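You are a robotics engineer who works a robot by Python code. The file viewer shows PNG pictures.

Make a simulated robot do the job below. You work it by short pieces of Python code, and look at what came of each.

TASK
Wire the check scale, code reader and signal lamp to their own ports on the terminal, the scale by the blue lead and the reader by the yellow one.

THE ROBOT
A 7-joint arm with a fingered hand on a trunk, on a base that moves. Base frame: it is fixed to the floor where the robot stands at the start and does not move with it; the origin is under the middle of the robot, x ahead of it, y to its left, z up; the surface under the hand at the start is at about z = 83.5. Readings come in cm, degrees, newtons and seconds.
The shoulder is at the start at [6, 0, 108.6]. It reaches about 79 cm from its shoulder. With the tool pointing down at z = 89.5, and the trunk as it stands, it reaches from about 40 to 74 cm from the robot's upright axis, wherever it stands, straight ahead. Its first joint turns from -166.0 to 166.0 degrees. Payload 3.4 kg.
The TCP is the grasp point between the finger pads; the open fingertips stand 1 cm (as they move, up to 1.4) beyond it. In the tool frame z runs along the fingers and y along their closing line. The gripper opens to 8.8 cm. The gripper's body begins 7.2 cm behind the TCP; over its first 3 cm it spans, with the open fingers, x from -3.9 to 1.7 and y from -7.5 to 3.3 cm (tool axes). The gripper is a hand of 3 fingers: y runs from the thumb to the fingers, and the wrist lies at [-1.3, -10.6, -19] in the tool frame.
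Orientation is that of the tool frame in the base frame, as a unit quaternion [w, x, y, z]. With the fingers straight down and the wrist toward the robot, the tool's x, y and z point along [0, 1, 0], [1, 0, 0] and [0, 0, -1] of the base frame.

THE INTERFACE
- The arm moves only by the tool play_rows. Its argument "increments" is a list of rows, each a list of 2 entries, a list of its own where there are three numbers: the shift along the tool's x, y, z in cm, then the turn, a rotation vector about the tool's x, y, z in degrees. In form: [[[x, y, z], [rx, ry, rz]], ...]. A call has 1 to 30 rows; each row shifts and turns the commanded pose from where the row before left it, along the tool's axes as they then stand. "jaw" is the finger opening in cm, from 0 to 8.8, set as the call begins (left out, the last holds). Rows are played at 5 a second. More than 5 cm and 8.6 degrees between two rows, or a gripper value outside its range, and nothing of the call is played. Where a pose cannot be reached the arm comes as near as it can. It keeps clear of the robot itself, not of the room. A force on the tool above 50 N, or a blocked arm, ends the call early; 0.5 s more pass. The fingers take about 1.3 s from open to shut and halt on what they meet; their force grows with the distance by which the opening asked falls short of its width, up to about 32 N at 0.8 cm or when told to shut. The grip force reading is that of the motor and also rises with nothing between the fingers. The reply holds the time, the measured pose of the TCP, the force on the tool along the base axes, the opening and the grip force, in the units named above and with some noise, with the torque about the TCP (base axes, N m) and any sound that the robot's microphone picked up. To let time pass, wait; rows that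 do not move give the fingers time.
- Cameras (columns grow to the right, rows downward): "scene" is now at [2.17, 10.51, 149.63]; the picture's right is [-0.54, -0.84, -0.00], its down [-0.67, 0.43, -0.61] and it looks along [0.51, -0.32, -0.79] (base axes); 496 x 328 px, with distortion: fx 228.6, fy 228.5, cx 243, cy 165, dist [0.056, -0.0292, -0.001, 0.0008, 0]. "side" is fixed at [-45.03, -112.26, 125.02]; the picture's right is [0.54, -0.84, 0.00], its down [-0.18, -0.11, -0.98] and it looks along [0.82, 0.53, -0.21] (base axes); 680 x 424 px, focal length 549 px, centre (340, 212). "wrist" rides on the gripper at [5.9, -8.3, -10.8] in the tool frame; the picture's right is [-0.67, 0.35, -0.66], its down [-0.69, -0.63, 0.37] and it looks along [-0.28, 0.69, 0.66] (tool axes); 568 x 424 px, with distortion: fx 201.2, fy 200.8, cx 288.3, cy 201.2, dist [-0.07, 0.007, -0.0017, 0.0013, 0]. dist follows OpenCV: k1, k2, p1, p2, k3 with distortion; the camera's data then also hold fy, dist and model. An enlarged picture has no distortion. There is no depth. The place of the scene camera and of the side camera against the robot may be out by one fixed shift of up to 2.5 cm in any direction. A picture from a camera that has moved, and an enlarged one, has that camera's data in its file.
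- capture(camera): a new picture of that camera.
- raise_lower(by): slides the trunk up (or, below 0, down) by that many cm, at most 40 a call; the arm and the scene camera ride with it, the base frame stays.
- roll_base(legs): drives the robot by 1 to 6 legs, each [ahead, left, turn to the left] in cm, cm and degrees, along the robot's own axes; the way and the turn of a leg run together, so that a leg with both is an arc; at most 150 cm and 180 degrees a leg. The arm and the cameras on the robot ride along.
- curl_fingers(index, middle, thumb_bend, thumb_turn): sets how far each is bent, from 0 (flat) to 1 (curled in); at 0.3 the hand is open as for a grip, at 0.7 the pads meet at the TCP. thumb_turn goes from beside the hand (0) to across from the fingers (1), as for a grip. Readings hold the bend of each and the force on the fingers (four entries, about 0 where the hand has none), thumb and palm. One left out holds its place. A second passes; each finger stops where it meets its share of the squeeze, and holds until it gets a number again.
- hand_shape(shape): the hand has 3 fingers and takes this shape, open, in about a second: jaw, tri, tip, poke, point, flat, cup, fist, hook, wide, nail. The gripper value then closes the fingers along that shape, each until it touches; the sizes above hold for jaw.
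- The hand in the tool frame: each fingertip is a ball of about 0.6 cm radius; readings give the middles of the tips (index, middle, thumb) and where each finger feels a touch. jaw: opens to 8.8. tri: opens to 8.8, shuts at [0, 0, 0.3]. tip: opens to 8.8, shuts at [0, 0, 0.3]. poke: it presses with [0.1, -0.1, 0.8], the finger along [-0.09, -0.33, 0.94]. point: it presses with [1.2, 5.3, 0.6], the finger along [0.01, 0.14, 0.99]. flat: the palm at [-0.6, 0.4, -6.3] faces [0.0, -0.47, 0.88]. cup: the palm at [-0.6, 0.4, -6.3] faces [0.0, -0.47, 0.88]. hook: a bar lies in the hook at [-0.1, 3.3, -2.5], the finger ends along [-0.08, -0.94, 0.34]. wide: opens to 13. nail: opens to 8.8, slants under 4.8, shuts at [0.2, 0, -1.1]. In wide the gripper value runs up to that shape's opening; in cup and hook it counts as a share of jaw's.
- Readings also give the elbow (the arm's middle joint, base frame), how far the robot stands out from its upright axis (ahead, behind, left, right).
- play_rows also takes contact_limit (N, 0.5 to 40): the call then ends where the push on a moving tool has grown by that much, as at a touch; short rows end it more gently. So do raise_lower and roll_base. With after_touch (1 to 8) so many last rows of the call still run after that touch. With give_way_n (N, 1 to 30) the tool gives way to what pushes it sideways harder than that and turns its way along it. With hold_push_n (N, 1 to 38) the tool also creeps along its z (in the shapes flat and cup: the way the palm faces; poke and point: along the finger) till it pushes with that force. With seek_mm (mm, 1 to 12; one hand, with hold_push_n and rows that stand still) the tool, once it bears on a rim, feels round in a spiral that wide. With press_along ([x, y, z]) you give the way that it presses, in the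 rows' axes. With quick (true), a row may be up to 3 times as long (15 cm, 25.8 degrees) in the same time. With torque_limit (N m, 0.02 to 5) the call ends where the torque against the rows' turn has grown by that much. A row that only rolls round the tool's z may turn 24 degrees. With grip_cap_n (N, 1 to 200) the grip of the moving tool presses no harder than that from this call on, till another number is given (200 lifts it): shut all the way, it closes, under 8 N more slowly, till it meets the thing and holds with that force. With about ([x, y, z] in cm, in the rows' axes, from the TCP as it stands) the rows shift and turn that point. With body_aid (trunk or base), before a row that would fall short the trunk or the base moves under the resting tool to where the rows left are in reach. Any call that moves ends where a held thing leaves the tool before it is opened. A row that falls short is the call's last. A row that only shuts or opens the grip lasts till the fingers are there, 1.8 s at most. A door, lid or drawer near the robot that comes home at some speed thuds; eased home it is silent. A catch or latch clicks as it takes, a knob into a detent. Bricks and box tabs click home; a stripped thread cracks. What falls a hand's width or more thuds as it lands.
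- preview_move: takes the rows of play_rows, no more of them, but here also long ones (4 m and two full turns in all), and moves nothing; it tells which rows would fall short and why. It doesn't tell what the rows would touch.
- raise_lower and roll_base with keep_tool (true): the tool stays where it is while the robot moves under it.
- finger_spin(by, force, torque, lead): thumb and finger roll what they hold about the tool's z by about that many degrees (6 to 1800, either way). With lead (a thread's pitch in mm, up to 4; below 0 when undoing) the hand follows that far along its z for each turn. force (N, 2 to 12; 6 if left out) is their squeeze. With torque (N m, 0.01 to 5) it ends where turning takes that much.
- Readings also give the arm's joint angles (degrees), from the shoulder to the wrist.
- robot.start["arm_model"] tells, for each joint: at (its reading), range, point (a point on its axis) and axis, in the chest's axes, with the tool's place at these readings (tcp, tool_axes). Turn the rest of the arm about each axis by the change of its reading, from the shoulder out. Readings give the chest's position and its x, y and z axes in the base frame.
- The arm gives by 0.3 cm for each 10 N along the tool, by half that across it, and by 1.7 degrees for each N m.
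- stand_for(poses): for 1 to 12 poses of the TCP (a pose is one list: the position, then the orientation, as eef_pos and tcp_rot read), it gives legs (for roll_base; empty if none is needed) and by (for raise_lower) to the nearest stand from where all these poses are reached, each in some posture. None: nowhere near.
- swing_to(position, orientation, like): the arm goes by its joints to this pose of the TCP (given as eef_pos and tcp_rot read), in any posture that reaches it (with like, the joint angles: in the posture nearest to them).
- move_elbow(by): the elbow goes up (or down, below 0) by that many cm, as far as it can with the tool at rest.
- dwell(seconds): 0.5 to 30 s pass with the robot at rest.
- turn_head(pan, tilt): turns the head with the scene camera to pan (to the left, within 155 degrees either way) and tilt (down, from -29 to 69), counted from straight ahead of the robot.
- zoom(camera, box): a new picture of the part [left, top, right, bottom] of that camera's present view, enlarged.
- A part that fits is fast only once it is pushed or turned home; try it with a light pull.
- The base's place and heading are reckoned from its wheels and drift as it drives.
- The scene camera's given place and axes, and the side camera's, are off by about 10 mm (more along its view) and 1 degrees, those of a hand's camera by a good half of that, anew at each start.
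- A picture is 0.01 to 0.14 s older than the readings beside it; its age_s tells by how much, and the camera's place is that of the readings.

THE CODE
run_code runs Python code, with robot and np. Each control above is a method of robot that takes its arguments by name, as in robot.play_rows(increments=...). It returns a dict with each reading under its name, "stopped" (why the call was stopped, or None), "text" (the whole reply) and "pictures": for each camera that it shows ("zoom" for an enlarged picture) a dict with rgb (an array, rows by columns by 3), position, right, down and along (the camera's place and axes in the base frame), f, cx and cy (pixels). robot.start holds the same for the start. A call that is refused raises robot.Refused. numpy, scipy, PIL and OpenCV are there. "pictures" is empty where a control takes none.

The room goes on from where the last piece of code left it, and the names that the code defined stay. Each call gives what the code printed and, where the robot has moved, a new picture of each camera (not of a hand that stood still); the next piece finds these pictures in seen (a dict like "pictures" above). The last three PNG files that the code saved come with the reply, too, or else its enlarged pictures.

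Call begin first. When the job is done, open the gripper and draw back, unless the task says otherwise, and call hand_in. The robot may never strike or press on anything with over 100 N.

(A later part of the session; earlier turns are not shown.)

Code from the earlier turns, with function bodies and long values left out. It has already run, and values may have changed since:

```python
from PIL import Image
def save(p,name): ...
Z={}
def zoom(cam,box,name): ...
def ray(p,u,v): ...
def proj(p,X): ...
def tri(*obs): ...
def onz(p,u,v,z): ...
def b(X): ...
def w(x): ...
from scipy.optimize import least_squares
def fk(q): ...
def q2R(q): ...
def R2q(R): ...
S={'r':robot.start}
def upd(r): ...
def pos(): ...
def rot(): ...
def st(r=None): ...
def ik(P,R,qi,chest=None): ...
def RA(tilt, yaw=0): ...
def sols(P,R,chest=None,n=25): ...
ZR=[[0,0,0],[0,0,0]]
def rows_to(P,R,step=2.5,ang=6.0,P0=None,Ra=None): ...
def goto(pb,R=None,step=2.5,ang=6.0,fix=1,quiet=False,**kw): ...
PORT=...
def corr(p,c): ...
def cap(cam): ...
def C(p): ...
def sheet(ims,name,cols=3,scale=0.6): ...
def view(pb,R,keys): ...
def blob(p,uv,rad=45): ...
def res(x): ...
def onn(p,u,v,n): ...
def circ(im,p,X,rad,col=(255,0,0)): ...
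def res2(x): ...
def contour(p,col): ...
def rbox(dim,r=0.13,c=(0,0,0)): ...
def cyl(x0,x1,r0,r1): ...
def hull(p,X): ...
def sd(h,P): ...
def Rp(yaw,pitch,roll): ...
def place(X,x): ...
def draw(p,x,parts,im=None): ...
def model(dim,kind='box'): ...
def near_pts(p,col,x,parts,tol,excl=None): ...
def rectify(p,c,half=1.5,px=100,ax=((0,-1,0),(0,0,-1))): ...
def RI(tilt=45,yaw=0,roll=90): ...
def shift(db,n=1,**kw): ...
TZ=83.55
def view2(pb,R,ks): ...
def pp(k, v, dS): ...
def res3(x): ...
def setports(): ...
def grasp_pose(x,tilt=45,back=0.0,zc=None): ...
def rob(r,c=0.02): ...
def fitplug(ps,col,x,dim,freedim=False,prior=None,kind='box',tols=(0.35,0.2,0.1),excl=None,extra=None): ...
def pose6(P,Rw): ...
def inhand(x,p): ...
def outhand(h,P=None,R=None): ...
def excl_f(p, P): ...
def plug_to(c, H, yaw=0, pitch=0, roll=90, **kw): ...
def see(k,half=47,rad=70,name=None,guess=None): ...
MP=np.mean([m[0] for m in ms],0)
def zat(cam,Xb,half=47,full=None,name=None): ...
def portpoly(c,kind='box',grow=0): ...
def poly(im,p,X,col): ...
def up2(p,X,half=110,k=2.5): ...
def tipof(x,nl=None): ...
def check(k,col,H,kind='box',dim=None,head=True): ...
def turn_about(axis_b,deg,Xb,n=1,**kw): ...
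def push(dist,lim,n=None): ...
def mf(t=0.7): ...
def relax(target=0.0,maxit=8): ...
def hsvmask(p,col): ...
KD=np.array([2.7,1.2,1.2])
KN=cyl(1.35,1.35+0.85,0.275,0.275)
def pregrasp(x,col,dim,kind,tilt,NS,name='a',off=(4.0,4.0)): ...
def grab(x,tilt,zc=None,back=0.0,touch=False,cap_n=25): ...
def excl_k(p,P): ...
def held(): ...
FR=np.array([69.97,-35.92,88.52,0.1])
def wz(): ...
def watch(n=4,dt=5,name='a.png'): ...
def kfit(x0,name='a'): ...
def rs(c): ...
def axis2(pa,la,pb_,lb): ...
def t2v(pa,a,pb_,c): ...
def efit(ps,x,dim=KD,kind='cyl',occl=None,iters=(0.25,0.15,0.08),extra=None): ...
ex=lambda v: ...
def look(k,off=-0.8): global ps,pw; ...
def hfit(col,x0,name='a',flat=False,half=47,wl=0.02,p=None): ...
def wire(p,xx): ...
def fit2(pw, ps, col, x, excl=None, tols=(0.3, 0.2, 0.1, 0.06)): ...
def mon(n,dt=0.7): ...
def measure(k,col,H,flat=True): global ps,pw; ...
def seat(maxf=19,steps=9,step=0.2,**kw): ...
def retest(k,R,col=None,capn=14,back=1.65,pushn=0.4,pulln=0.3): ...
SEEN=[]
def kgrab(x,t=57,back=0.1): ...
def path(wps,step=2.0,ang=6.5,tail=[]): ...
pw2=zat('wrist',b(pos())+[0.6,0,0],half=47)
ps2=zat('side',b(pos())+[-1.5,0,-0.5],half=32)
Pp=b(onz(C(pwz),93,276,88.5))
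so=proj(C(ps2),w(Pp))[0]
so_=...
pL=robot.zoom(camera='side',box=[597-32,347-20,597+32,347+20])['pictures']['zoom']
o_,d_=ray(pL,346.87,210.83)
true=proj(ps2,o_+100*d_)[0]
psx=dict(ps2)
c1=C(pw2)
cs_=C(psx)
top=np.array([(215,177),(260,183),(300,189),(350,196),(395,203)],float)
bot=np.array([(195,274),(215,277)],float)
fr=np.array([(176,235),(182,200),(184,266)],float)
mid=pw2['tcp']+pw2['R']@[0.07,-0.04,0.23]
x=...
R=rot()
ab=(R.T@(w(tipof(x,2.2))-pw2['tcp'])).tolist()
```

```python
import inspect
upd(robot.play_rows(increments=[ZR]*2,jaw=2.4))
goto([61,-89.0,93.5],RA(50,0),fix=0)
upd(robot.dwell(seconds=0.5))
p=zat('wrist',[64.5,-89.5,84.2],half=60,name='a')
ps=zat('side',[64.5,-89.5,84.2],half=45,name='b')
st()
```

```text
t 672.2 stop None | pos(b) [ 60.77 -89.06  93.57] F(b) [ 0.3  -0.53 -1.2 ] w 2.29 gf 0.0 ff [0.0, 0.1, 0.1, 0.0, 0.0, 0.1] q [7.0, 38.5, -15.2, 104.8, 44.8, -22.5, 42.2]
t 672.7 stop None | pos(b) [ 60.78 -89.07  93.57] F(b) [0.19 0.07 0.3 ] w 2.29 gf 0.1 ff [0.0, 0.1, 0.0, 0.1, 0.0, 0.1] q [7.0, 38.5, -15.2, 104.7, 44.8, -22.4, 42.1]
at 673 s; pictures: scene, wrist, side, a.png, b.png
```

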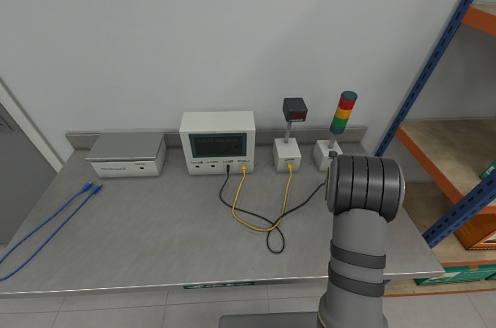

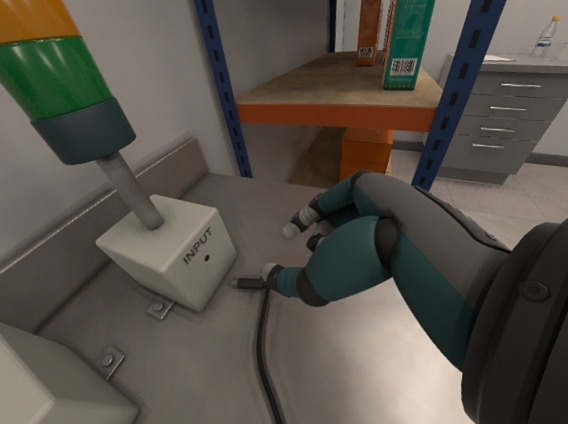

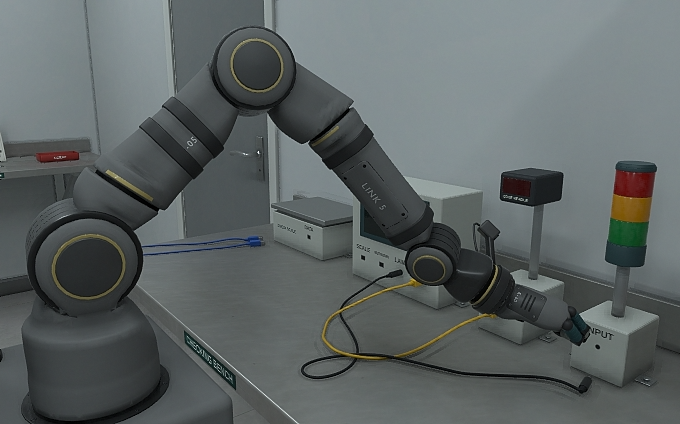

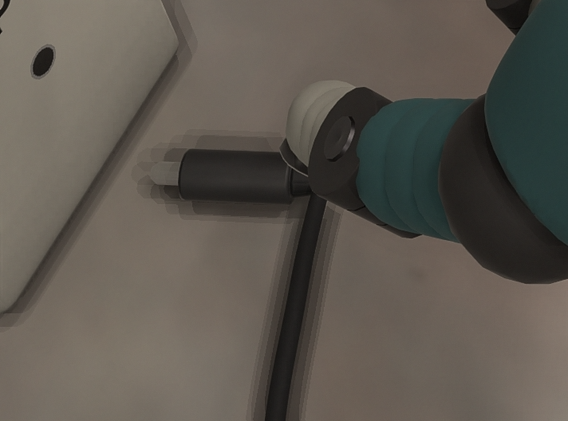

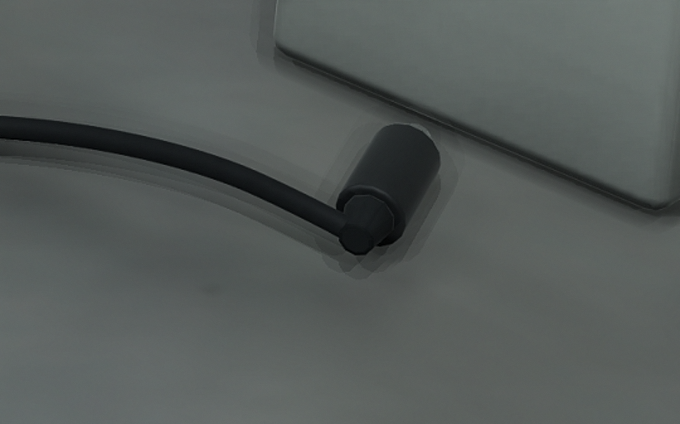

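```python
print(b(onz(C(p),240,175,TZ+0.6)),b(onz(C(p),150,173,TZ+0.6)))
c0=b(onz(C(p),236,176,TZ+0.6));c1=b(onz(C(p),155,173,TZ+0.6));yw=np.degrees(np.arctan2(c1[1]-c0[1],c1[0]-c0[0]));print(yw)
pa=zat('scene',[73,-80,104],half=50,name='a')
pb=zat('side',[73,-80,104],half=90,name='b')
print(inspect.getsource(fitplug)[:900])
import re
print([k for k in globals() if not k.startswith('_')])
```

```text
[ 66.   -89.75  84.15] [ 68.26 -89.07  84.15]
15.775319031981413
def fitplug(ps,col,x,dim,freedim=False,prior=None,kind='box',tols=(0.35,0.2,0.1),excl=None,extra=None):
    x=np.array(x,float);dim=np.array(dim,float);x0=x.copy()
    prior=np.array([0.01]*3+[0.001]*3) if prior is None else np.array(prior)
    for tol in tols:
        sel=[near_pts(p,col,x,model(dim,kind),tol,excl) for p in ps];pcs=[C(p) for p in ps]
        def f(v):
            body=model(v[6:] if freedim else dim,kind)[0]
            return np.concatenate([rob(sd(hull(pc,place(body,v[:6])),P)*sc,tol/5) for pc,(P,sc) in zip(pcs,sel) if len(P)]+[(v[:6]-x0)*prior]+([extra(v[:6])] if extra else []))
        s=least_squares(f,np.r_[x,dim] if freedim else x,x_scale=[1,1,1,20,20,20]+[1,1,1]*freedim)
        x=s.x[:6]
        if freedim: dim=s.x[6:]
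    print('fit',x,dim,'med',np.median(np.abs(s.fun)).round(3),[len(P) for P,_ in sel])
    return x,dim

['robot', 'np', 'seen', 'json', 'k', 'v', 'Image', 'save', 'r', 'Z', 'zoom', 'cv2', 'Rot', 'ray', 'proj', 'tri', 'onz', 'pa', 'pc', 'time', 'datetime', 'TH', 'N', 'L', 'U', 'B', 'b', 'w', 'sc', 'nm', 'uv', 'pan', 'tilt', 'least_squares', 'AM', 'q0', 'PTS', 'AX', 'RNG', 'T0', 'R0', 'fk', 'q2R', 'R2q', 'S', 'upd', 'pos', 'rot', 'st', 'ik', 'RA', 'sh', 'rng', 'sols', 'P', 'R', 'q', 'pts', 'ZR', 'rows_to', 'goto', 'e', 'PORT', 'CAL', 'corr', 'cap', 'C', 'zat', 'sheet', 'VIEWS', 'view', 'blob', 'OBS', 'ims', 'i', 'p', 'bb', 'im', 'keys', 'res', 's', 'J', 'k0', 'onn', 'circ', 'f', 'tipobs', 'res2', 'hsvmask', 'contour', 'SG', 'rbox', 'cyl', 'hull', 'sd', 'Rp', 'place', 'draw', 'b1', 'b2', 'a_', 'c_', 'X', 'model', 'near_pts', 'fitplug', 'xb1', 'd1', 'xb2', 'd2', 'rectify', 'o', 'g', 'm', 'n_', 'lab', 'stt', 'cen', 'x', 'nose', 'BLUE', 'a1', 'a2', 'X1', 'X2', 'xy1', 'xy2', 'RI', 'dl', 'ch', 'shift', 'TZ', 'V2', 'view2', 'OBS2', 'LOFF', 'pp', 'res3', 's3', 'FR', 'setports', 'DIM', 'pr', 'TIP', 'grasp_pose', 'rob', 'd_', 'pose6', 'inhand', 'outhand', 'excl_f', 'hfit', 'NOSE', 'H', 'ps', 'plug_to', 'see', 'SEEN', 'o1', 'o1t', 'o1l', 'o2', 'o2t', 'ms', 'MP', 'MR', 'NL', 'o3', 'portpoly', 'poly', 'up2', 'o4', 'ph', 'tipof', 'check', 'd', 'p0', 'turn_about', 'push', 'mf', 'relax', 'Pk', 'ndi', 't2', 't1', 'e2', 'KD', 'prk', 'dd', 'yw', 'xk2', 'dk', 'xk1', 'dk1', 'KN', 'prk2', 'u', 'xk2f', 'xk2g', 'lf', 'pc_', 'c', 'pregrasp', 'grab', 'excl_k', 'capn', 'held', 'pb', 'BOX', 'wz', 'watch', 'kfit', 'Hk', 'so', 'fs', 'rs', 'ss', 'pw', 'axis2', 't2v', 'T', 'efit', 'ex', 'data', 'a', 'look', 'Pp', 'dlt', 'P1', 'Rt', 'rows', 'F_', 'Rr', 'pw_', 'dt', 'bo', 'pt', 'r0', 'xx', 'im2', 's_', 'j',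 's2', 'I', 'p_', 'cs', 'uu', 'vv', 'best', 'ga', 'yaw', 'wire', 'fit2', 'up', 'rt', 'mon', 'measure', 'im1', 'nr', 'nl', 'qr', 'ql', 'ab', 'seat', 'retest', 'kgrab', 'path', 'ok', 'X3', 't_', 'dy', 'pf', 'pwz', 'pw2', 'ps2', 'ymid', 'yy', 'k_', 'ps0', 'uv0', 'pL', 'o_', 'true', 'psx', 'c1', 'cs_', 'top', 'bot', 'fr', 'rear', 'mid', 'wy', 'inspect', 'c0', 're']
at 673 s; pictures: a.png, b.png
```

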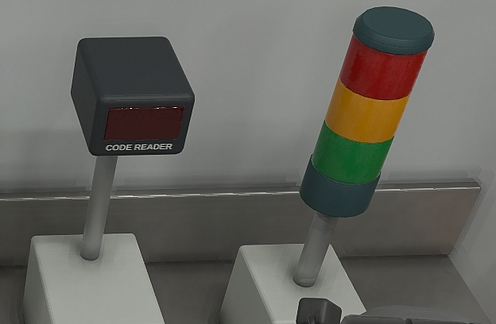

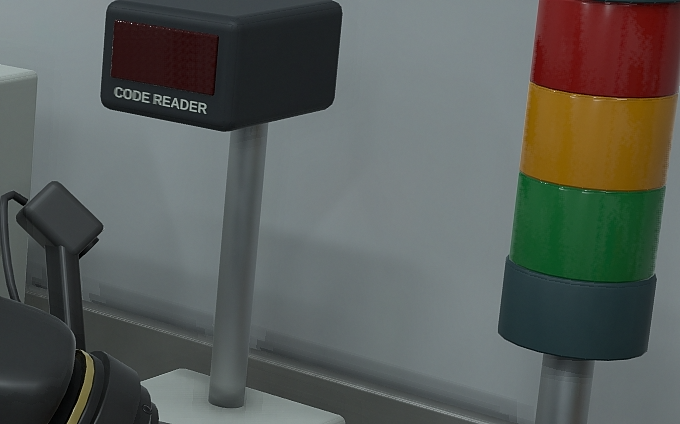

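```python
print('head front right bottom',t2v(pa,(183,153),pb,(226,130)))
print('head front left bottom',t2v(pa,(90,155),pb,(101,106)))
print('reader pole foot',t2v(pa,(92,254),pb,(226,402)))
print('lamp base ring centre',t2v(pa,(334,195),pb,(574,338)))
print('lamp green/yellow',t2v(pa,(357,126),pb,(591,178)))
cp=C(pb);X=t2v(pa,(334,195),pb,(574,338))[0]
print('lamp r',75/pb['f']*np.dot(w(X)-cp['position'],cp['along']))
print('wrist cam',b(pos()+rot()@MP))
R=RA(0,0);print(b(R@MP),b(R@[-1.3,-10.6,-19]))
```

```text
head front right bottom (array([ 71.97, -74.76, 106.3 ]), [0.47, 0.47])
head front left bottom (array([ 72.24, -68.24, 106.22]), [0.47, 0.47])
reader pole foot (array([ 78.83, -71.64,  91.81]), [0.47, 0.47])
lamp base ring centre (array([ 75.02, -88.52, 100.  ]), [0.62, 0.62])
lamp green/yellow (array([ 74.91, -88.41, 106.29]), [0.7, 0.7])
lamp r 2.9072077384529122
wrist cam [ 56.3  -80.8  105.07]
[ 5.95  8.27 10.8 ] [-1.3 10.6 19. ]
at 673 s; pictures: none, as the robot has not moved
```

```python
for t in (0,8,15):
    for P_,yw_ in (([66,-89.7,84],16),([68.4,-89.1,88.3],0)):
        print(t,yw_,ik(w(P_),RA(t,yw_),np.array(S['r']['joint angles'])))
goto([58,-89.0,93.5],RA(25,5),fix=0)
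r=upd(robot.hand_shape(shape='nail'));print(r['fingertips'],r['width'])
ims=[]
for j in (4.5,2.4,1.2,0):
    r=upd(robot.play_rows(increments=[ZR]*6,jaw=j,grip_cap_n=5));print(j,r['width'],r['fingertips'],r['bend'])
    if j in(2.4,1.2): ims.append(zat('wrist',b(pos()+rot()@[0,0,-1]),half=70)['rgb'])
sheet(ims,'a.png',2,1)
zat('side',b(pos()+rot()@[0,0,-1]),half=35,name='b')
```

```text
0 16 (array([  2.68,  81.76, -42.69,  34.64,  10.26,  50.95,  63.74]), np.float64(0.0005482128540047664), array([[ -14.47,  -63.13,   93.3 ],
       [ -14.45,  -63.13,  108.65],
       [  -7.35,  -66.17,  109.76],
       [   8.65,  -75.54,  109.86],
       [  17.39,  -81.37,  109.25],
       [  31.15,  -96.11,  102.98],
       [  30.87, -100.31,   97.39]]))
0 0 (array([  6.93,  86.91, -52.92,  13.8 ,  16.93,  71.49,  78.56]), np.float64(2.8871224667599518), array([[-14.47, -63.13,  93.3 ],
       [-14.45, -63.13, 108.65],
       [ -7.53, -66.72, 109.06],
       [  7.46, -77.58, 107.96],
       [ 17.07, -81.7 , 109.09],
       [ 33.54, -94.77, 107.14],
       [ 32.45, -98.91, 101.6 ]]))
8 16 (array([ -2.06,  75.28, -43.04,  51.75,  15.9 ,  36.35,  62.02]), np.float64(0.0002172429507500401), array([[ -14.47,  -63.13,   93.3 ],
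       [ -14.46,  -63.13,  108.65],
       [  -7.29,  -65.52,  110.62],
       [   9.3 ,  -73.51,  112.81],
       [  17.19,  -80.23,  111.04],
       [  28.52,  -95.93,  102.62],
       [  29.02, -100.19,   97.09]]))
8 0 (array([  7.2 ,  87.55, -56.3 ,  13.82,  21.68,  67.03,  82.01]), np.float64(0.8196715497680095), array([[-14.47, -63.13,  93.3 ],
       [-14.45, -63.13, 108.65],
       [ -7.55, -66.75, 108.97],
       [  7.33, -77.77, 107.83],
       [ 16.94, -81.92, 108.8 ],
       [ 33.23, -95.21, 106.85],
       [ 32.64, -99.48, 101.34]]))
15 16 (array([ -3.78,  71.65, -42.31,  61.47,  22.27,  25.76,  58.48]), np.float64(0.00015770918194161308), array([[ -14.47,  -63.13,   93.3 ],
       [ -14.46,  -63.13,  108.65],
       [  -7.35,  -65.26,  111.1 ],
       [   9.32,  -72.67,  114.41],
       [  16.58,  -79.84,  111.87],
       [  26.29,  -95.78,  102.  ],
       [  27.46, -100.08,   96.61]]))
15 0 (array([ -0.58,  78.42, -46.97,  36.87,  12.86,  50.96,  84.32]), np.float64(0.0004614258427398284), array([[-14.47, -63.13,  93.3 ],
       [-14.46, -63.13, 108.65],
       [ -7.26, -65.74, 110.21],
       [  9.12, -74.33, 111.56],
       [ 17.95, -80.03, 111.4 ],
       [ 31.98, -94.96, 106.31],
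       [ 31.92, -99.42, 100.91]]))
t 674.3 stop None | pos(b) [ 58.11 -88.94  93.34] F(b) [0.87 0.53 0.6 ] w 2.29 gf 0.1 ff [0.0, 0.0, 0.0, 0.1, 0.0, 0.1] q [-29.8, 61.8, -70.2, 97.1, 65.6, 25.9, 34.2]
[[0.07, 4.98, 0.26], [-0.62, -0.36, -4.0], [0.03, -4.84, 0.16]] 8.31
4.5 4.48 [[-0.03, 2.85, -1.09], [-0.62, -0.36, -4.0], [0.01, -2.91, -1.01]] [0.57, 0.93, 0.38, 1.0]
2.4 2.47 [[0.22, 1.79, -1.18], [-0.68, -0.39, -3.97], [0.24, -1.96, -1.11]] [0.7, 0.93, 0.5, 1.0]
1.2 1.39 [[0.18, 1.23, -1.08], [-0.68, -0.39, -3.97], [0.26, -1.33, -1.19]] [0.73, 0.93, 0.5, 1.0]
0 0.01 [[0.42, 0.35, -1.12], [-0.66, -0.27, -4.76], [0.23, -0.56, -1.18]] [0.76, 1.0, 0.54, 1.0]
at 684 s; pictures: scene, wrist, side, a.png, b.png
```

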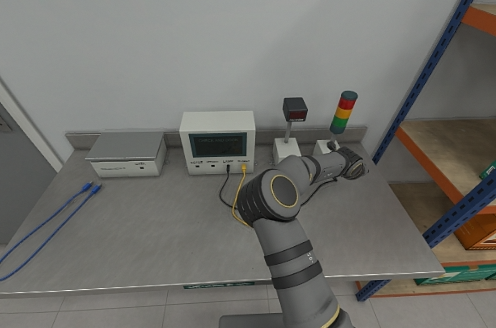

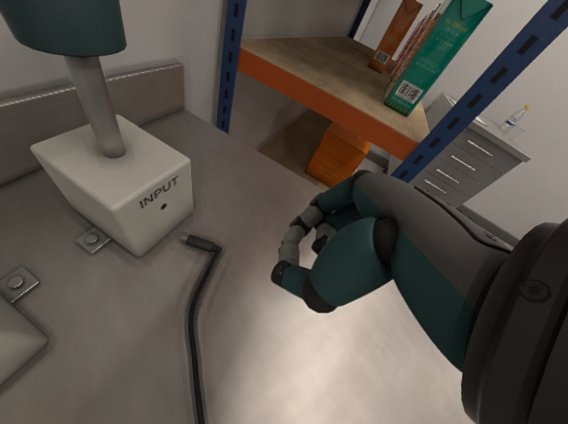

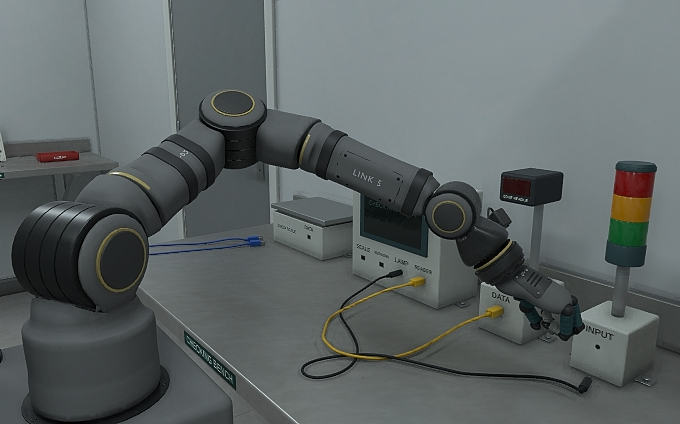

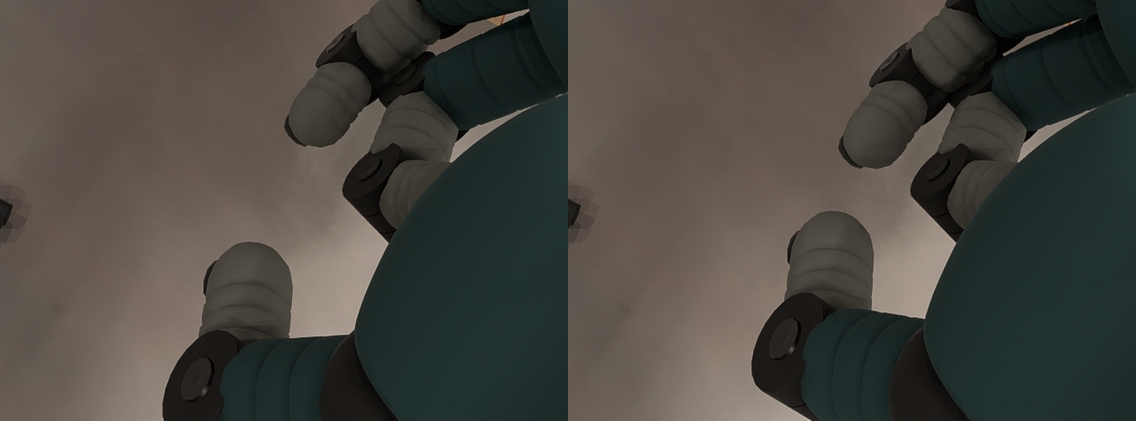

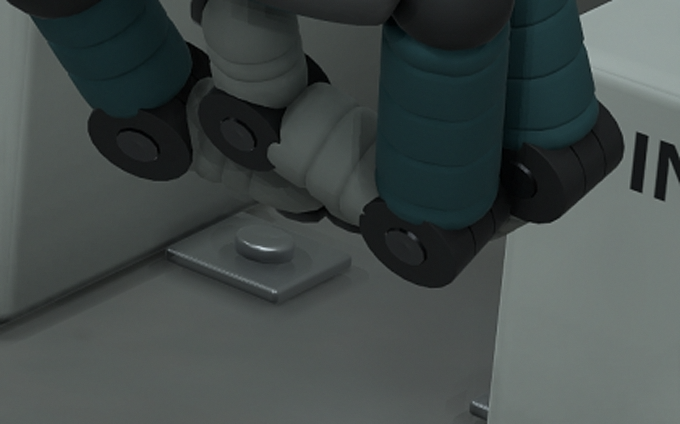

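```python
upd(robot.play_rows(increments=[ZR]*3,jaw=2.4))
SEEN.clear();see('L')
r=upd(robot.roll_base(legs=[[2.5,-15,0]],keep_tool=True));st();print(b(r['chest position']),r['robot x, y, heading'],r['elbow'])
for t in (15,25):
    for P_,yw_ in (([66,-89.7,83.2],16),([68.4,-89.1,87.5],0)):
        print(t,yw_,ik(w(P_),RA(t,yw_),np.array([0,50,0,80,0,0,60.]))[:2])
goto([58,-89.0,93.5],RA(25,5),fix=0);upd(robot.dwell(seconds=0.5))
see('L');sheet(SEEN,'a.png',2,1)
```

```text
L on z [ 69.75 -89.09  88.5 ] on n [ 69.9  -89.19  88.27]
t 689.5 stop None | pos(b) [ 58.12 -88.99  93.32] F(b) [-0.03  0.09 -0.2 ] w 2.42 gf 0.0 ff [0.0, 0.0, 0.0, 0.0, 0.0, 0.0] q [-61.5, 69.0, -80.9, 111.2, 60.6, 32.1, 55.9]
[  4.02 -79.42 108.69] [-22.93, -75.93, -20.5] [3.1, -64.84, 117.42]
15 16 (array([-25.92,  62.49, -39.66,  82.11,  -1.92,  22.92,  90.86]), np.float64(7.524203740613838e-05))
15 0 (array([-21.38,  64.44, -35.88,  63.47,  -8.68,  47.38, 106.57]), np.float64(9.022910917222228e-05))
25 16 (array([-30.5 ,  62.84, -44.2 ,  90.91,  12.19,   8.76,  85.82]), np.float64(9.399458017410542e-05))
25 0 (array([-31.04,  64.71, -46.81,  75.99,   0.24,  32.6 , 110.15]), np.float64(9.511961566563014e-05))
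t 690.1 stop None | pos(b) [ 57.94 -88.92  93.47] F(b) [-0.88 -0.21  0.9 ] w 2.42 gf 0.0 ff [0.0, 0.0, 0.1, 0.0, 0.0, 0.0] q [-61.9, 68.4, -81.0, 111.7, 60.6, 31.7, 55.0]
L on z [ 69.72 -89.06  88.5 ] on n [ 69.9  -89.18  88.22]
at 691 s; pictures: scene, wrist, side, a.png
```

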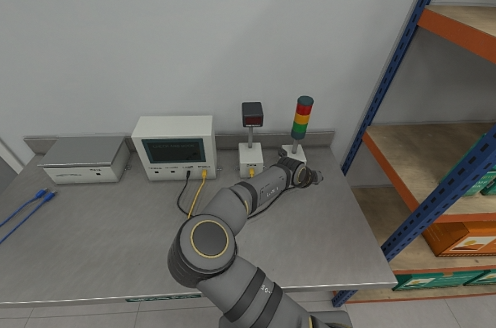

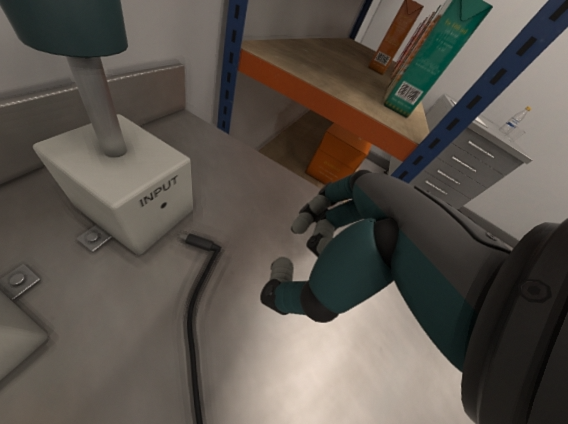

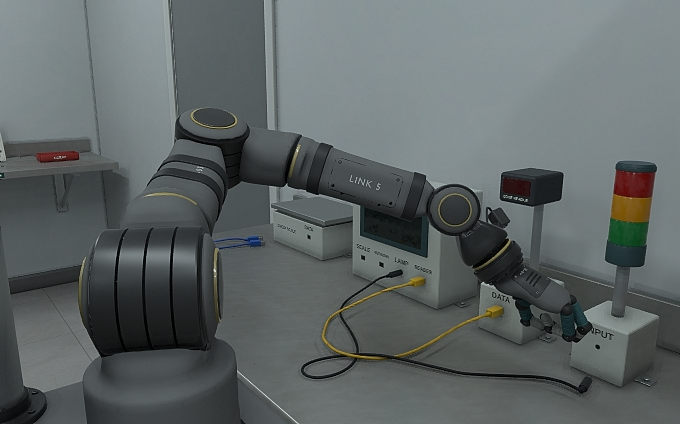

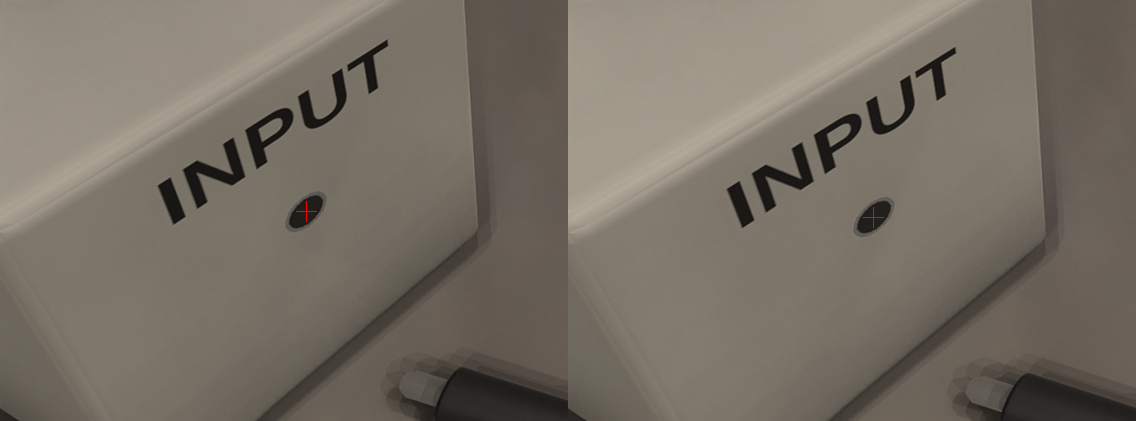

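```python
r=upd(robot.move_elbow(by=15));st();print(b(r['elbow']))
upd(robot.dwell(seconds=0.5))
f=cap('wrist');x=np.array([66.1,-89.6,TZ+0.6,16,0,0]);xs=[]
for i in range(3):
    p=zat('wrist',x[:3],half=50,full=f)
    x,_=fitplug([p],'black',[*x[:2],TZ+0.6,x[3],0,0],KD,False,kind='cyl',prior=[0.01,0.01,3,0.001,0.1,0.1],tols=(0.5,0.3,0.15,0.08));xs.append(x)
Image.fromarray(draw(p,x,model(KD,'cyl')+[KN])).save('a.png')
xk=np.mean(xs,0); print(xk)
```

```text
t 692.8 stop None | pos(b) [ 57.99 -89.06  93.68] F(b) [0.33 0.55 0.6 ] w 2.42 gf 0.1 ff [0.0, 0.0, 0.0, 0.0, 0.0, 0.0] q [-25.4, 28.2, -27.9, 111.6, -54.3, 28.8, 141.6]
[ 24.22 -74.97 130.4 ]
fit [ 66.11 -89.62  84.15  15.48  -0.05   0.03] [2.7 1.2 1.2] med 0.009 [222]
fit [ 66.11 -89.62  84.15  15.51  -0.06   0.06] [2.7 1.2 1.2] med 0.01 [220]
fit [ 66.12 -89.61  84.15  15.44  -0.04   0.08] [2.7 1.2 1.2] med 0.012 [222]
[ 66.11 -89.61  84.15  15.48  -0.05   0.06]
at 693 s; pictures: scene, wrist, side, a.png
```

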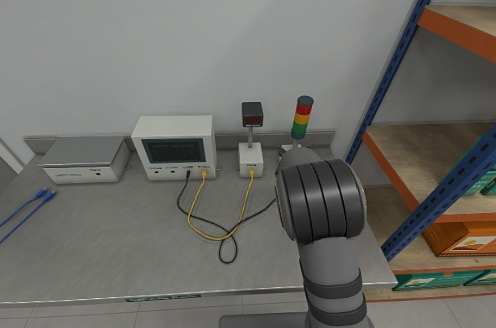

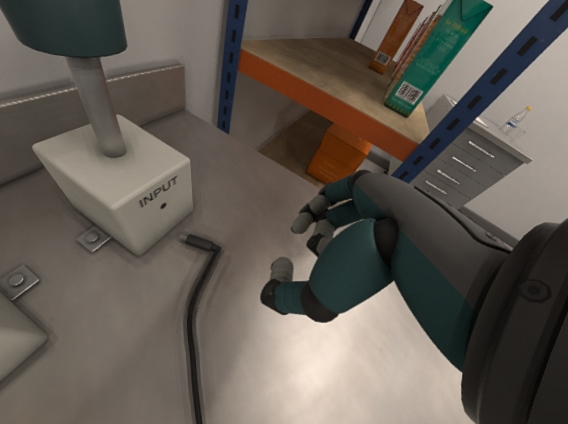

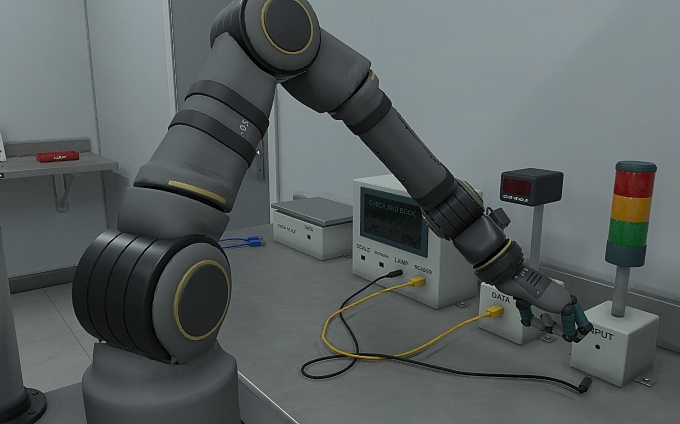

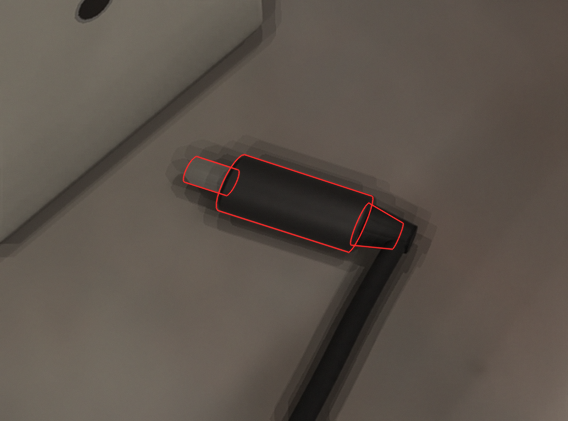

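```python
TIPN=np.array([0.23,-0.06,-1.14])
def npose(x,t,back=0.15,zc=TZ+0.65):
    R=RA(t,x[3]);d=Rp(x[3],0,0)[:,0]
    c=w([x[0],x[1],zc])-back*d
    return b(c-R@TIPN),R
g,R=npose(xk,20);print(g)
goto(g+[-2,0,5],R,step=2,fix=0)
goto(g+[0,0,1.8],R,step=1.5,fix=1)
goto(g+[0,0,0.3],R,step=0.4,contact_limit=2.5,fix=1)
r=shift([0,0,-0.8],10,contact_limit=2.5);st();print(r.get('touch'),r['fingertips'])
print([b(pos()+rot()@np.array(t_)) for t_ in r['fingertips']])
zat('wrist',xk[:3],name='a');zat('side',xk[:3],half=32,name='b')
```

```text
[ 66.15 -89.67  83.05]
t 694.8 stop None | pos(b) [ 64.07 -89.86  88.09] F(b) [0.38 0.14 0.2 ] w 2.42 gf 0.2 ff [0.1, 0.0, 0.0, 0.1, 0.1, 0.0] q [-13.2, 44.0, -19.3, 94.1, -49.4, 24.1, 124.6]
t 696.3 stop None | pos(b) [ 66.2  -89.74  84.98] F(b) [-0.77  0.36 -0.2 ] w 2.42 gf 0.0 ff [0.1, 0.0, 0.1, 0.1, 0.0, 0.0] q [-11.8, 52.0, -18.6, 86.6, -48.0, 23.1, 125.3]
t 698.3 stop None | pos(b) [ 66.09 -89.65  83.28] F(b) [-0.15 -0.48 -0.1 ] w 2.42 gf 0.0 ff [0.0, 0.0, 0.0, 0.0, 0.0, 0.0] q [-13.4, 54.7, -20.4, 86.1, -48.5, 21.8, 127.8]
t 700.2 stop stopped in row 7: the force on the tool changed by as much as was asked; the commanded pose now lies on the row's line, as far along as the tool got | pos(b) [ 66.13 -89.71  83.09] F(b) [ 0.74 -0.58  3.3 ] w 2.32 gf 0.1 ff [0.8, 0.1, 0.0, 0.0, 1.6, 0.1] q [-13.7, 55.0, -20.7, 86.2, -48.5, 21.5, 128.2]
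[[-0.19, 1.38, -0.54], None, [-0.22, -1.73, -0.53]] [[0.27, 1.88, -1.01], [-0.83, -0.25, -3.99], [0.23, -1.81, -1.08]]
[array([ 66.55, -91.54,  84.14]), array([ 64.  , -90.04,  86.56]), array([ 65.49, -88.01,  84.18])]
at 700 s; pictures: scene, wrist, side, a.png, b.png
```

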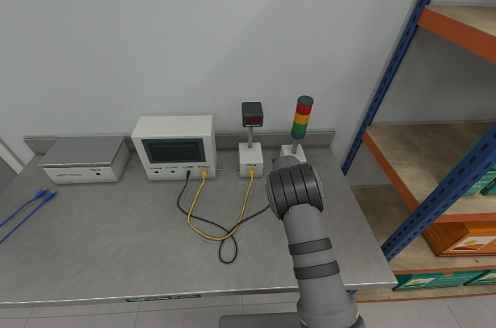

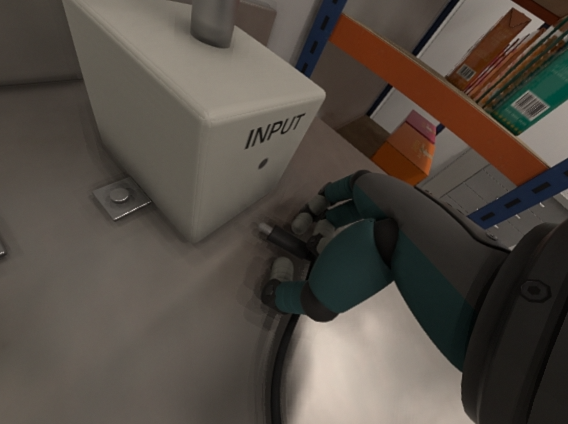

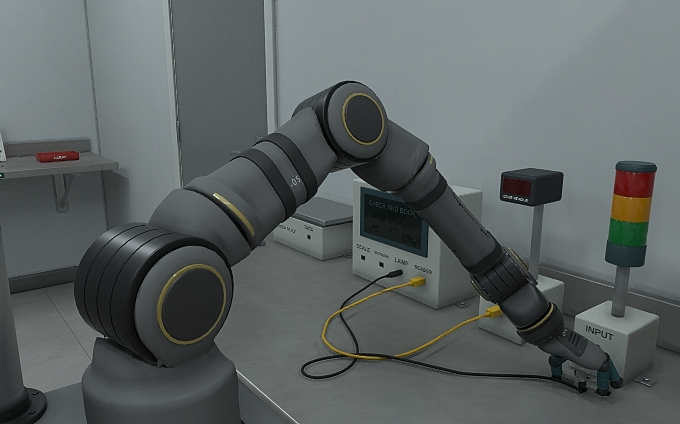

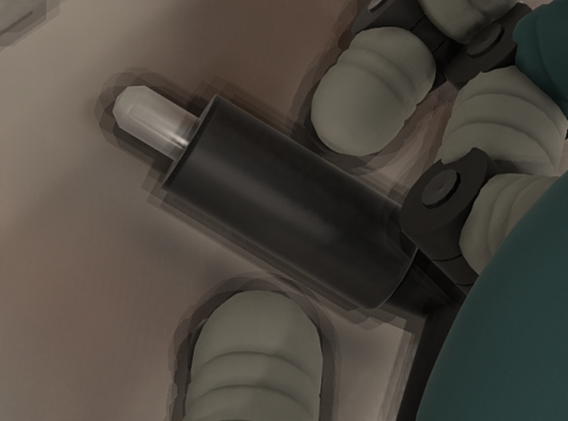

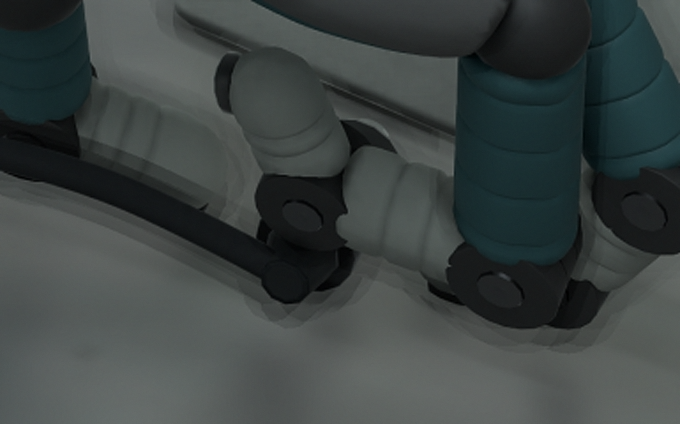

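```python
dn=(rot().T@[0,0,-1]).tolist()
r=upd(robot.play_rows(increments=[ZR]*10,jaw=0,grip_cap_n=6,hold_push_n=3,press_along=dn));st();print(r['fingertips'],r.get('touch'))
i0=zat('wrist',b(pos()+rot()@TIPN))['rgb']
r=shift([0,0,0.8],2);st();print(r['fingertips'],r.get('touch'))
i1=zat('wrist',b(pos()+rot()@TIPN))['rgb']
mon(3,1.0)
i2=zat('wrist',b(pos()+rot()@TIPN))['rgb']
sheet([np.clip(i*1.5,0,255).astype(np.uint8) for i in(i0,i1,i2)],'a.png',3,0.85)
zat('side',b(pos()+rot()@TIPN),half=32,name='b')
```

```text
t 702.5 stop None | pos(b) [ 65.99 -89.68  83.14] F(b) [-0.22  0.03  3.5 ] w 0.73 gf 6.7 ff [7.1, 0.0, 0.1, 0.0, 7.5, 0.0] q [-13.8, 55.2, -20.9, 86.3, -48.6, 21.4, 128.4]
[[0.33, 0.82, -0.95], [-0.69, -0.2, -4.79], [0.24, -1.35, -1.13]] [[0.23, 0.48, -0.91], None, [0.13, -0.92, -1.02]]
t 703.4 stop None | pos(b) [ 65.98 -89.6   83.72] F(b) [-0.4  -0.67 -0.2 ] w 0.64 gf 2.8 ff [3.1, 0.1, 0.1, 0.0, 3.1, 0.0] q [-13.6, 53.9, -20.6, 86.8, -48.3, 21.9, 127.4]
[[0.33, 0.82, -0.95], [-0.79, -0.29, -4.59], [0.24, -1.35, -1.13]] [[0.19, 0.36, -0.95], None, [0.2, -0.82, -1.12]]
704.4 0.61 2.6 [3.0, 0.1, 0.0, 0.1, 3.1, 0.0] [0.33, 0.82, -0.95] [0.24, -1.35, -1.13] [0.74, 0.98, 0.5, 1.0]
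705.4 0.61 3.1 [3.2, 0.0, 0.0, 0.0, 3.1, 0.1] [0.33, 0.82, -0.95] [0.24, -1.35, -1.13] [0.74, 0.98, 0.5, 1.0]
706.4 0.61 3.0 [3.0, 0.1, 0.1, 0.0, 3.1, 0.0] [0.33, 0.82, -0.95] [0.24, -1.35, -1.13] [0.74, 0.98, 0.5, 1.0]
at 706 s; pictures: scene, wrist, side, a.png, b.png
```

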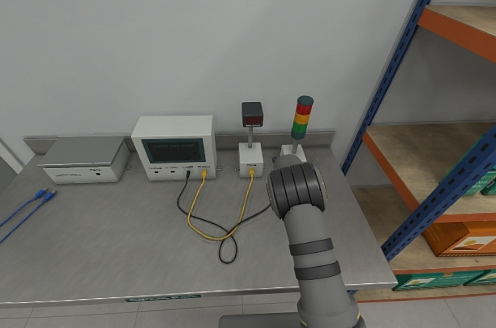

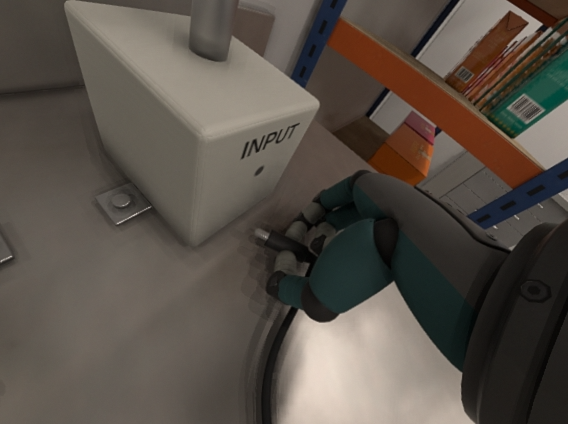

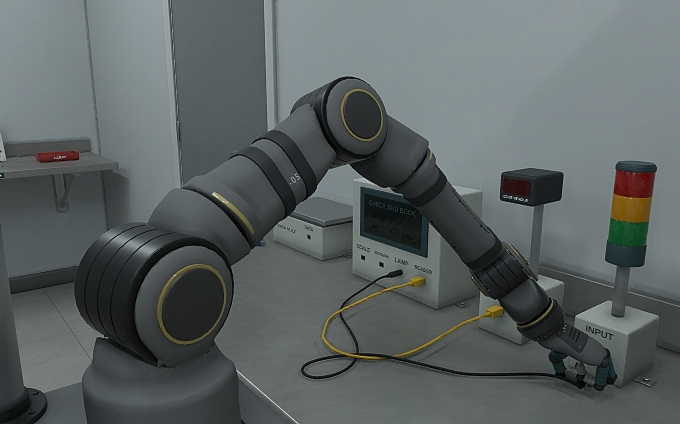

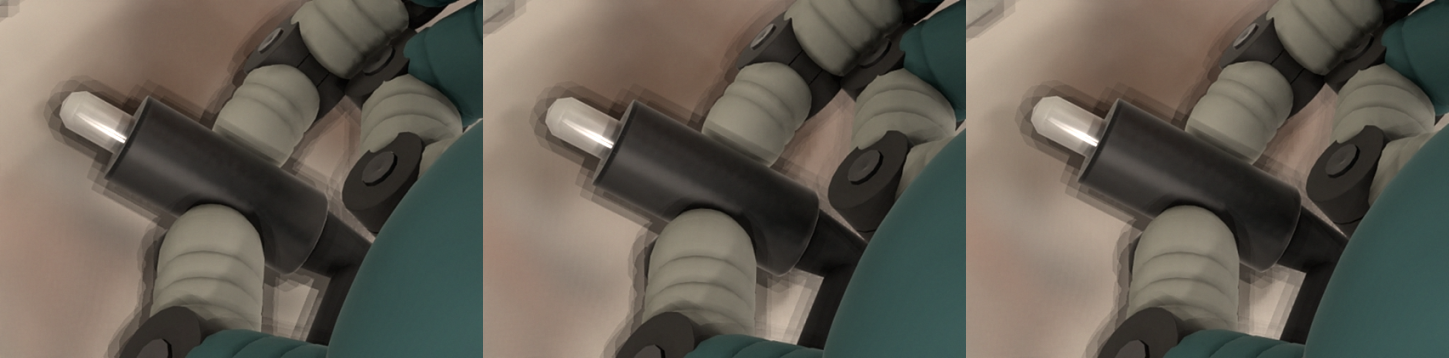

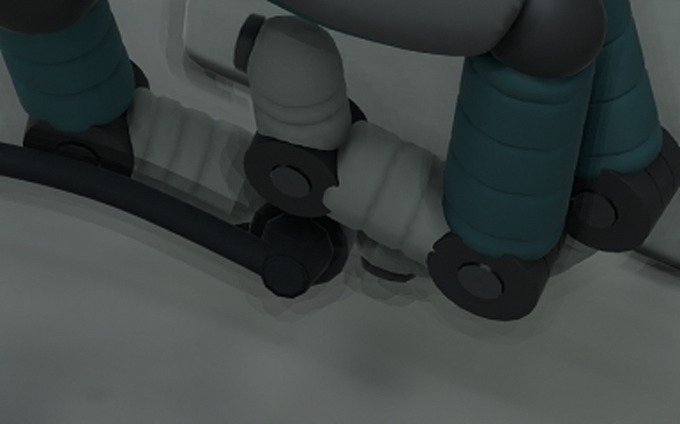

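```python
pA=zat('wrist',b(pos()+rot()@TIPN))
r=shift([0,0,0.6],2)
mon(2,3.0)
pB=zat('wrist',b(pos()+rot()@TIPN))
g0,g1=pA['rgb'].mean(2),pB['rgb'].mean(2)
sheet([np.clip(pB['rgb']*1.5,0,255).astype(np.uint8),np.clip(np.dstack([g0,g1,g1])*1.8,0,255).astype(np.uint8)],'a.png',2,1.2)
ps=zat('side',b(pos()+rot()@TIPN),half=32,name='b')
```

```text
710.4 0.61 3.4 [3.2, 0.1, 0.0, 0.0, 3.2, 0.1] [0.33, 0.82, -0.95] [0.24, -1.35, -1.13] [0.74, 0.98, 0.5, 1.0]
713.4 0.61 2.7 [3.1, 0.1, 0.0, 0.1, 3.1, 0.0] [0.33, 0.82, -0.95] [0.24, -1.35, -1.13] [0.74, 0.98, 0.5, 1.0]
at 713 s; pictures: scene, wrist, side, a.png, b.png
```

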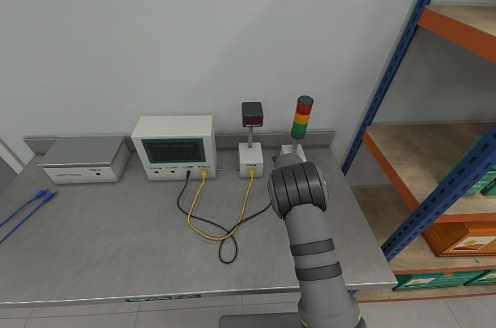

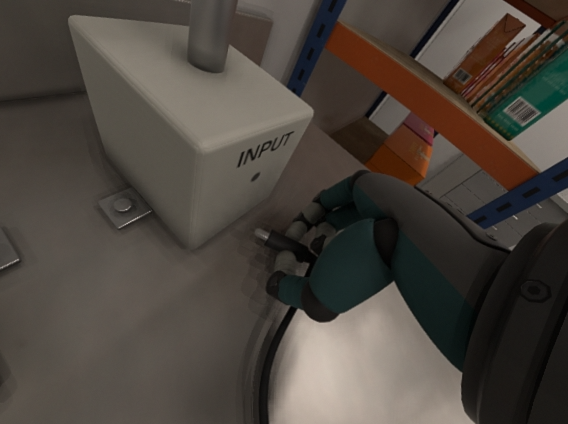

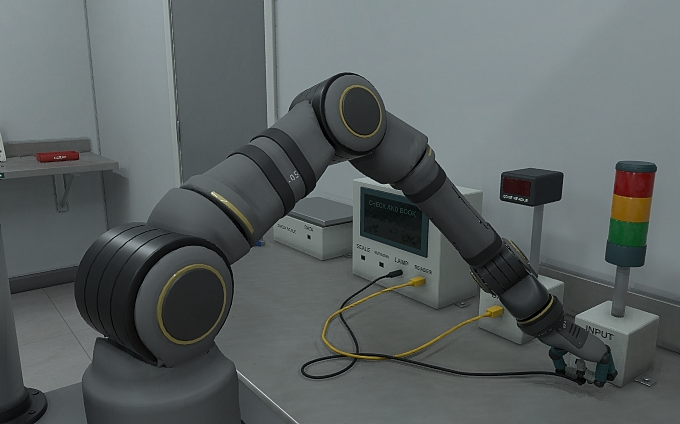

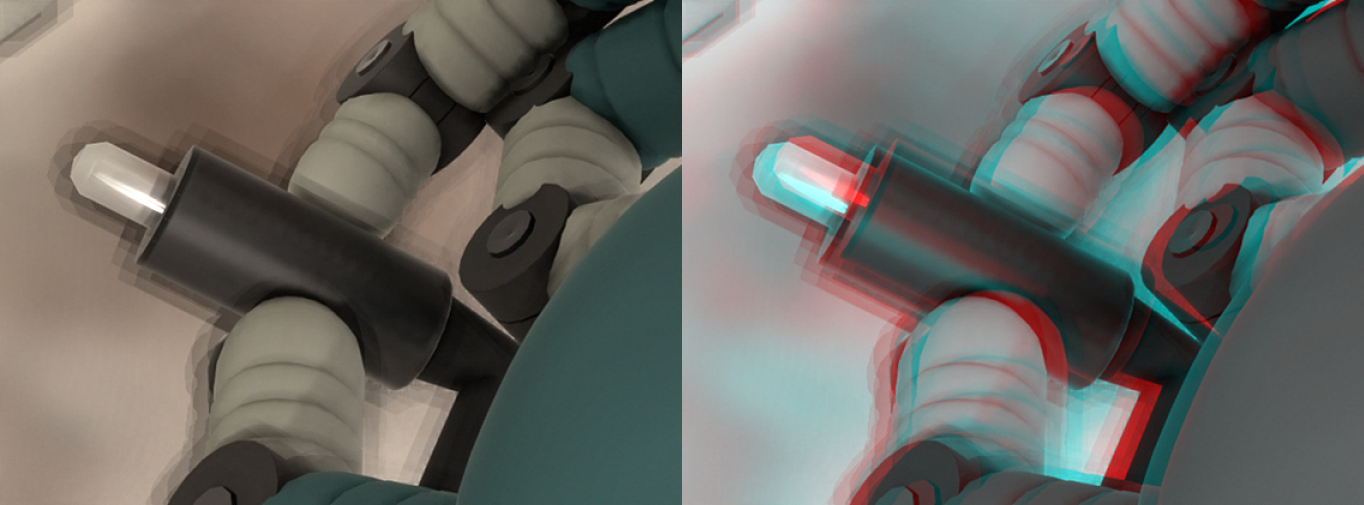

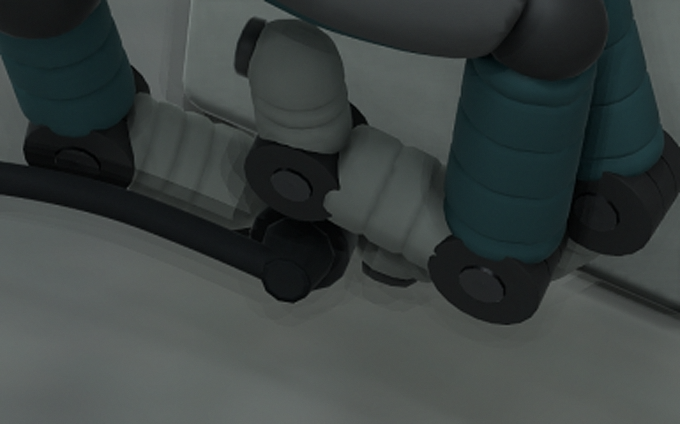

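```python
def excl_n(p,P):
    pc=C(p);k=np.zeros(len(P),bool);ft=np.array(p['tips'][2])
    for c,rad in ((ft,0.72),(ft+[0,-0.8,-0.2],0.8)):
        X=p['tcp']+p['R']@c;uv=proj(pc,X)[0];rr=rad*p['f']/((X-pc['position'])@pc['along'])
        k|=np.linalg.norm(P-uv,axis=1)<rr
    return k
def nfit(x0,name='a',wl=0.01):
    p=zat('wrist',b(pos()+rot()@(TIPN+[0.6,0,0])),half=47);p['tips']=S['r']['fingertips']
    ft=np.array(p['tips']);mid=p['tcp']+p['R']@((ft[0]+ft[2])/2);tl=p['R']@(ft[0]-ft[2]);tl/=np.linalg.norm(tl)
    def ex(v):
        Rv=Rp(*v[3:6]);return np.r_[1.0*(tl@(w(v[:3])-mid)),wl*57*(Rv[:,0]@tl),0.1*v[5]]
    x,_=fitplug([p],'black',x0,KD,False,kind='cyl',excl=excl_n,extra=ex,tols=(0.5,0.3,0.15,0.08))
    h=inhand(x,p)
    print('pinch in plug frame',Rp(*x[3:6]).T@(mid-w(x[:3])),'tip line',Rp(*x[3:6]).T@tl,'tilt in hand',np.degrees(np.arctan2(h[1][2,0],h[1][0,0])).round(1),'yaw in hand',np.degrees(np.arcsin(h[1][1,0])).round(1))
    Image.fromarray(draw(p,x,model(KD,'cyl')+[KN])).save(name+'.png')
    return x,h,p
x0=np.r_[b(pos()+rot()@(TIPN+[0.1,-0.2,0.1])),15.5,0,0]
x,Hk,p=nfit(x0)
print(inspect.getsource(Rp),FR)
```

```text
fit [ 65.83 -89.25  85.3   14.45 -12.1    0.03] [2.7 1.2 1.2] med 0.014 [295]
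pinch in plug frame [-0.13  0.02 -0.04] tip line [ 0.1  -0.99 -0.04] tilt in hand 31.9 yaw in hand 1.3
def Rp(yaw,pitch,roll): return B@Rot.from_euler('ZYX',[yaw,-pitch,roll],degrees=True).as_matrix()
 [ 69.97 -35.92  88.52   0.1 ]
at 713 s; pictures: a.png
```

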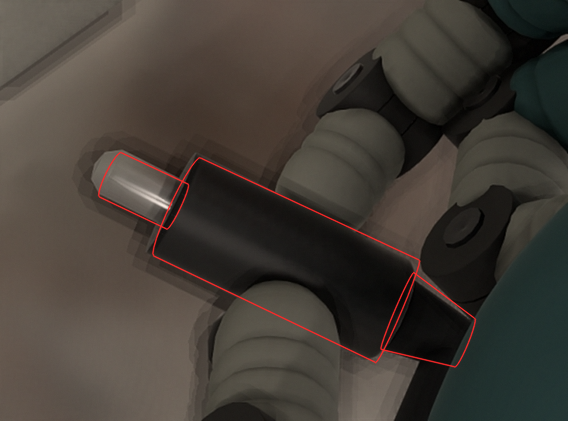

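```python
def nfit2(p,x0,pitch):
    ft=np.array(p['tips']);mid=p['tcp']+p['R']@((ft[0]+ft[2])/2);tl=p['R']@(ft[0]-ft[2]);tl/=np.linalg.norm(tl)
    def ex(v): return np.r_[1.0*(tl@(w(v[:3])-mid)),0.5*(v[4]-pitch),0.1*v[5]]
    x,_=fitplug([p],'black',[*x0[:4],pitch,0],KD,False,kind='cyl',excl=excl_n,extra=ex,tols=(0.3,0.15,0.08))
    return x
ims=[]
pz=up2(p,w(tipof(x,0.6)),165,3)
ims.append(np.clip(pz['rgb']*2.0,0,255).astype(np.uint8))
for pt_ in (-6,0,6):
    xx=nfit2(p,x,pt_)
    q_=dict(pz);q_['rgb']=ims[0]
    ims.append(draw(q_,xx,model(KD,'cyl')+[KN]))
sheet(ims,'a.png',2,0.7)
```

```text
fit [ 65.88 -89.27  85.23  17.67  -6.     0.04] [2.7 1.2 1.2] med 0.014 [297]
fit [ 65.85 -89.28  85.22  21.1   -0.     0.04] [2.7 1.2 1.2] med 0.014 [296]
fit [ 65.82 -89.29  85.23  24.61   6.     0.04] [2.7 1.2 1.2] med 0.015 [296]
at 713 s; pictures: a.png
```

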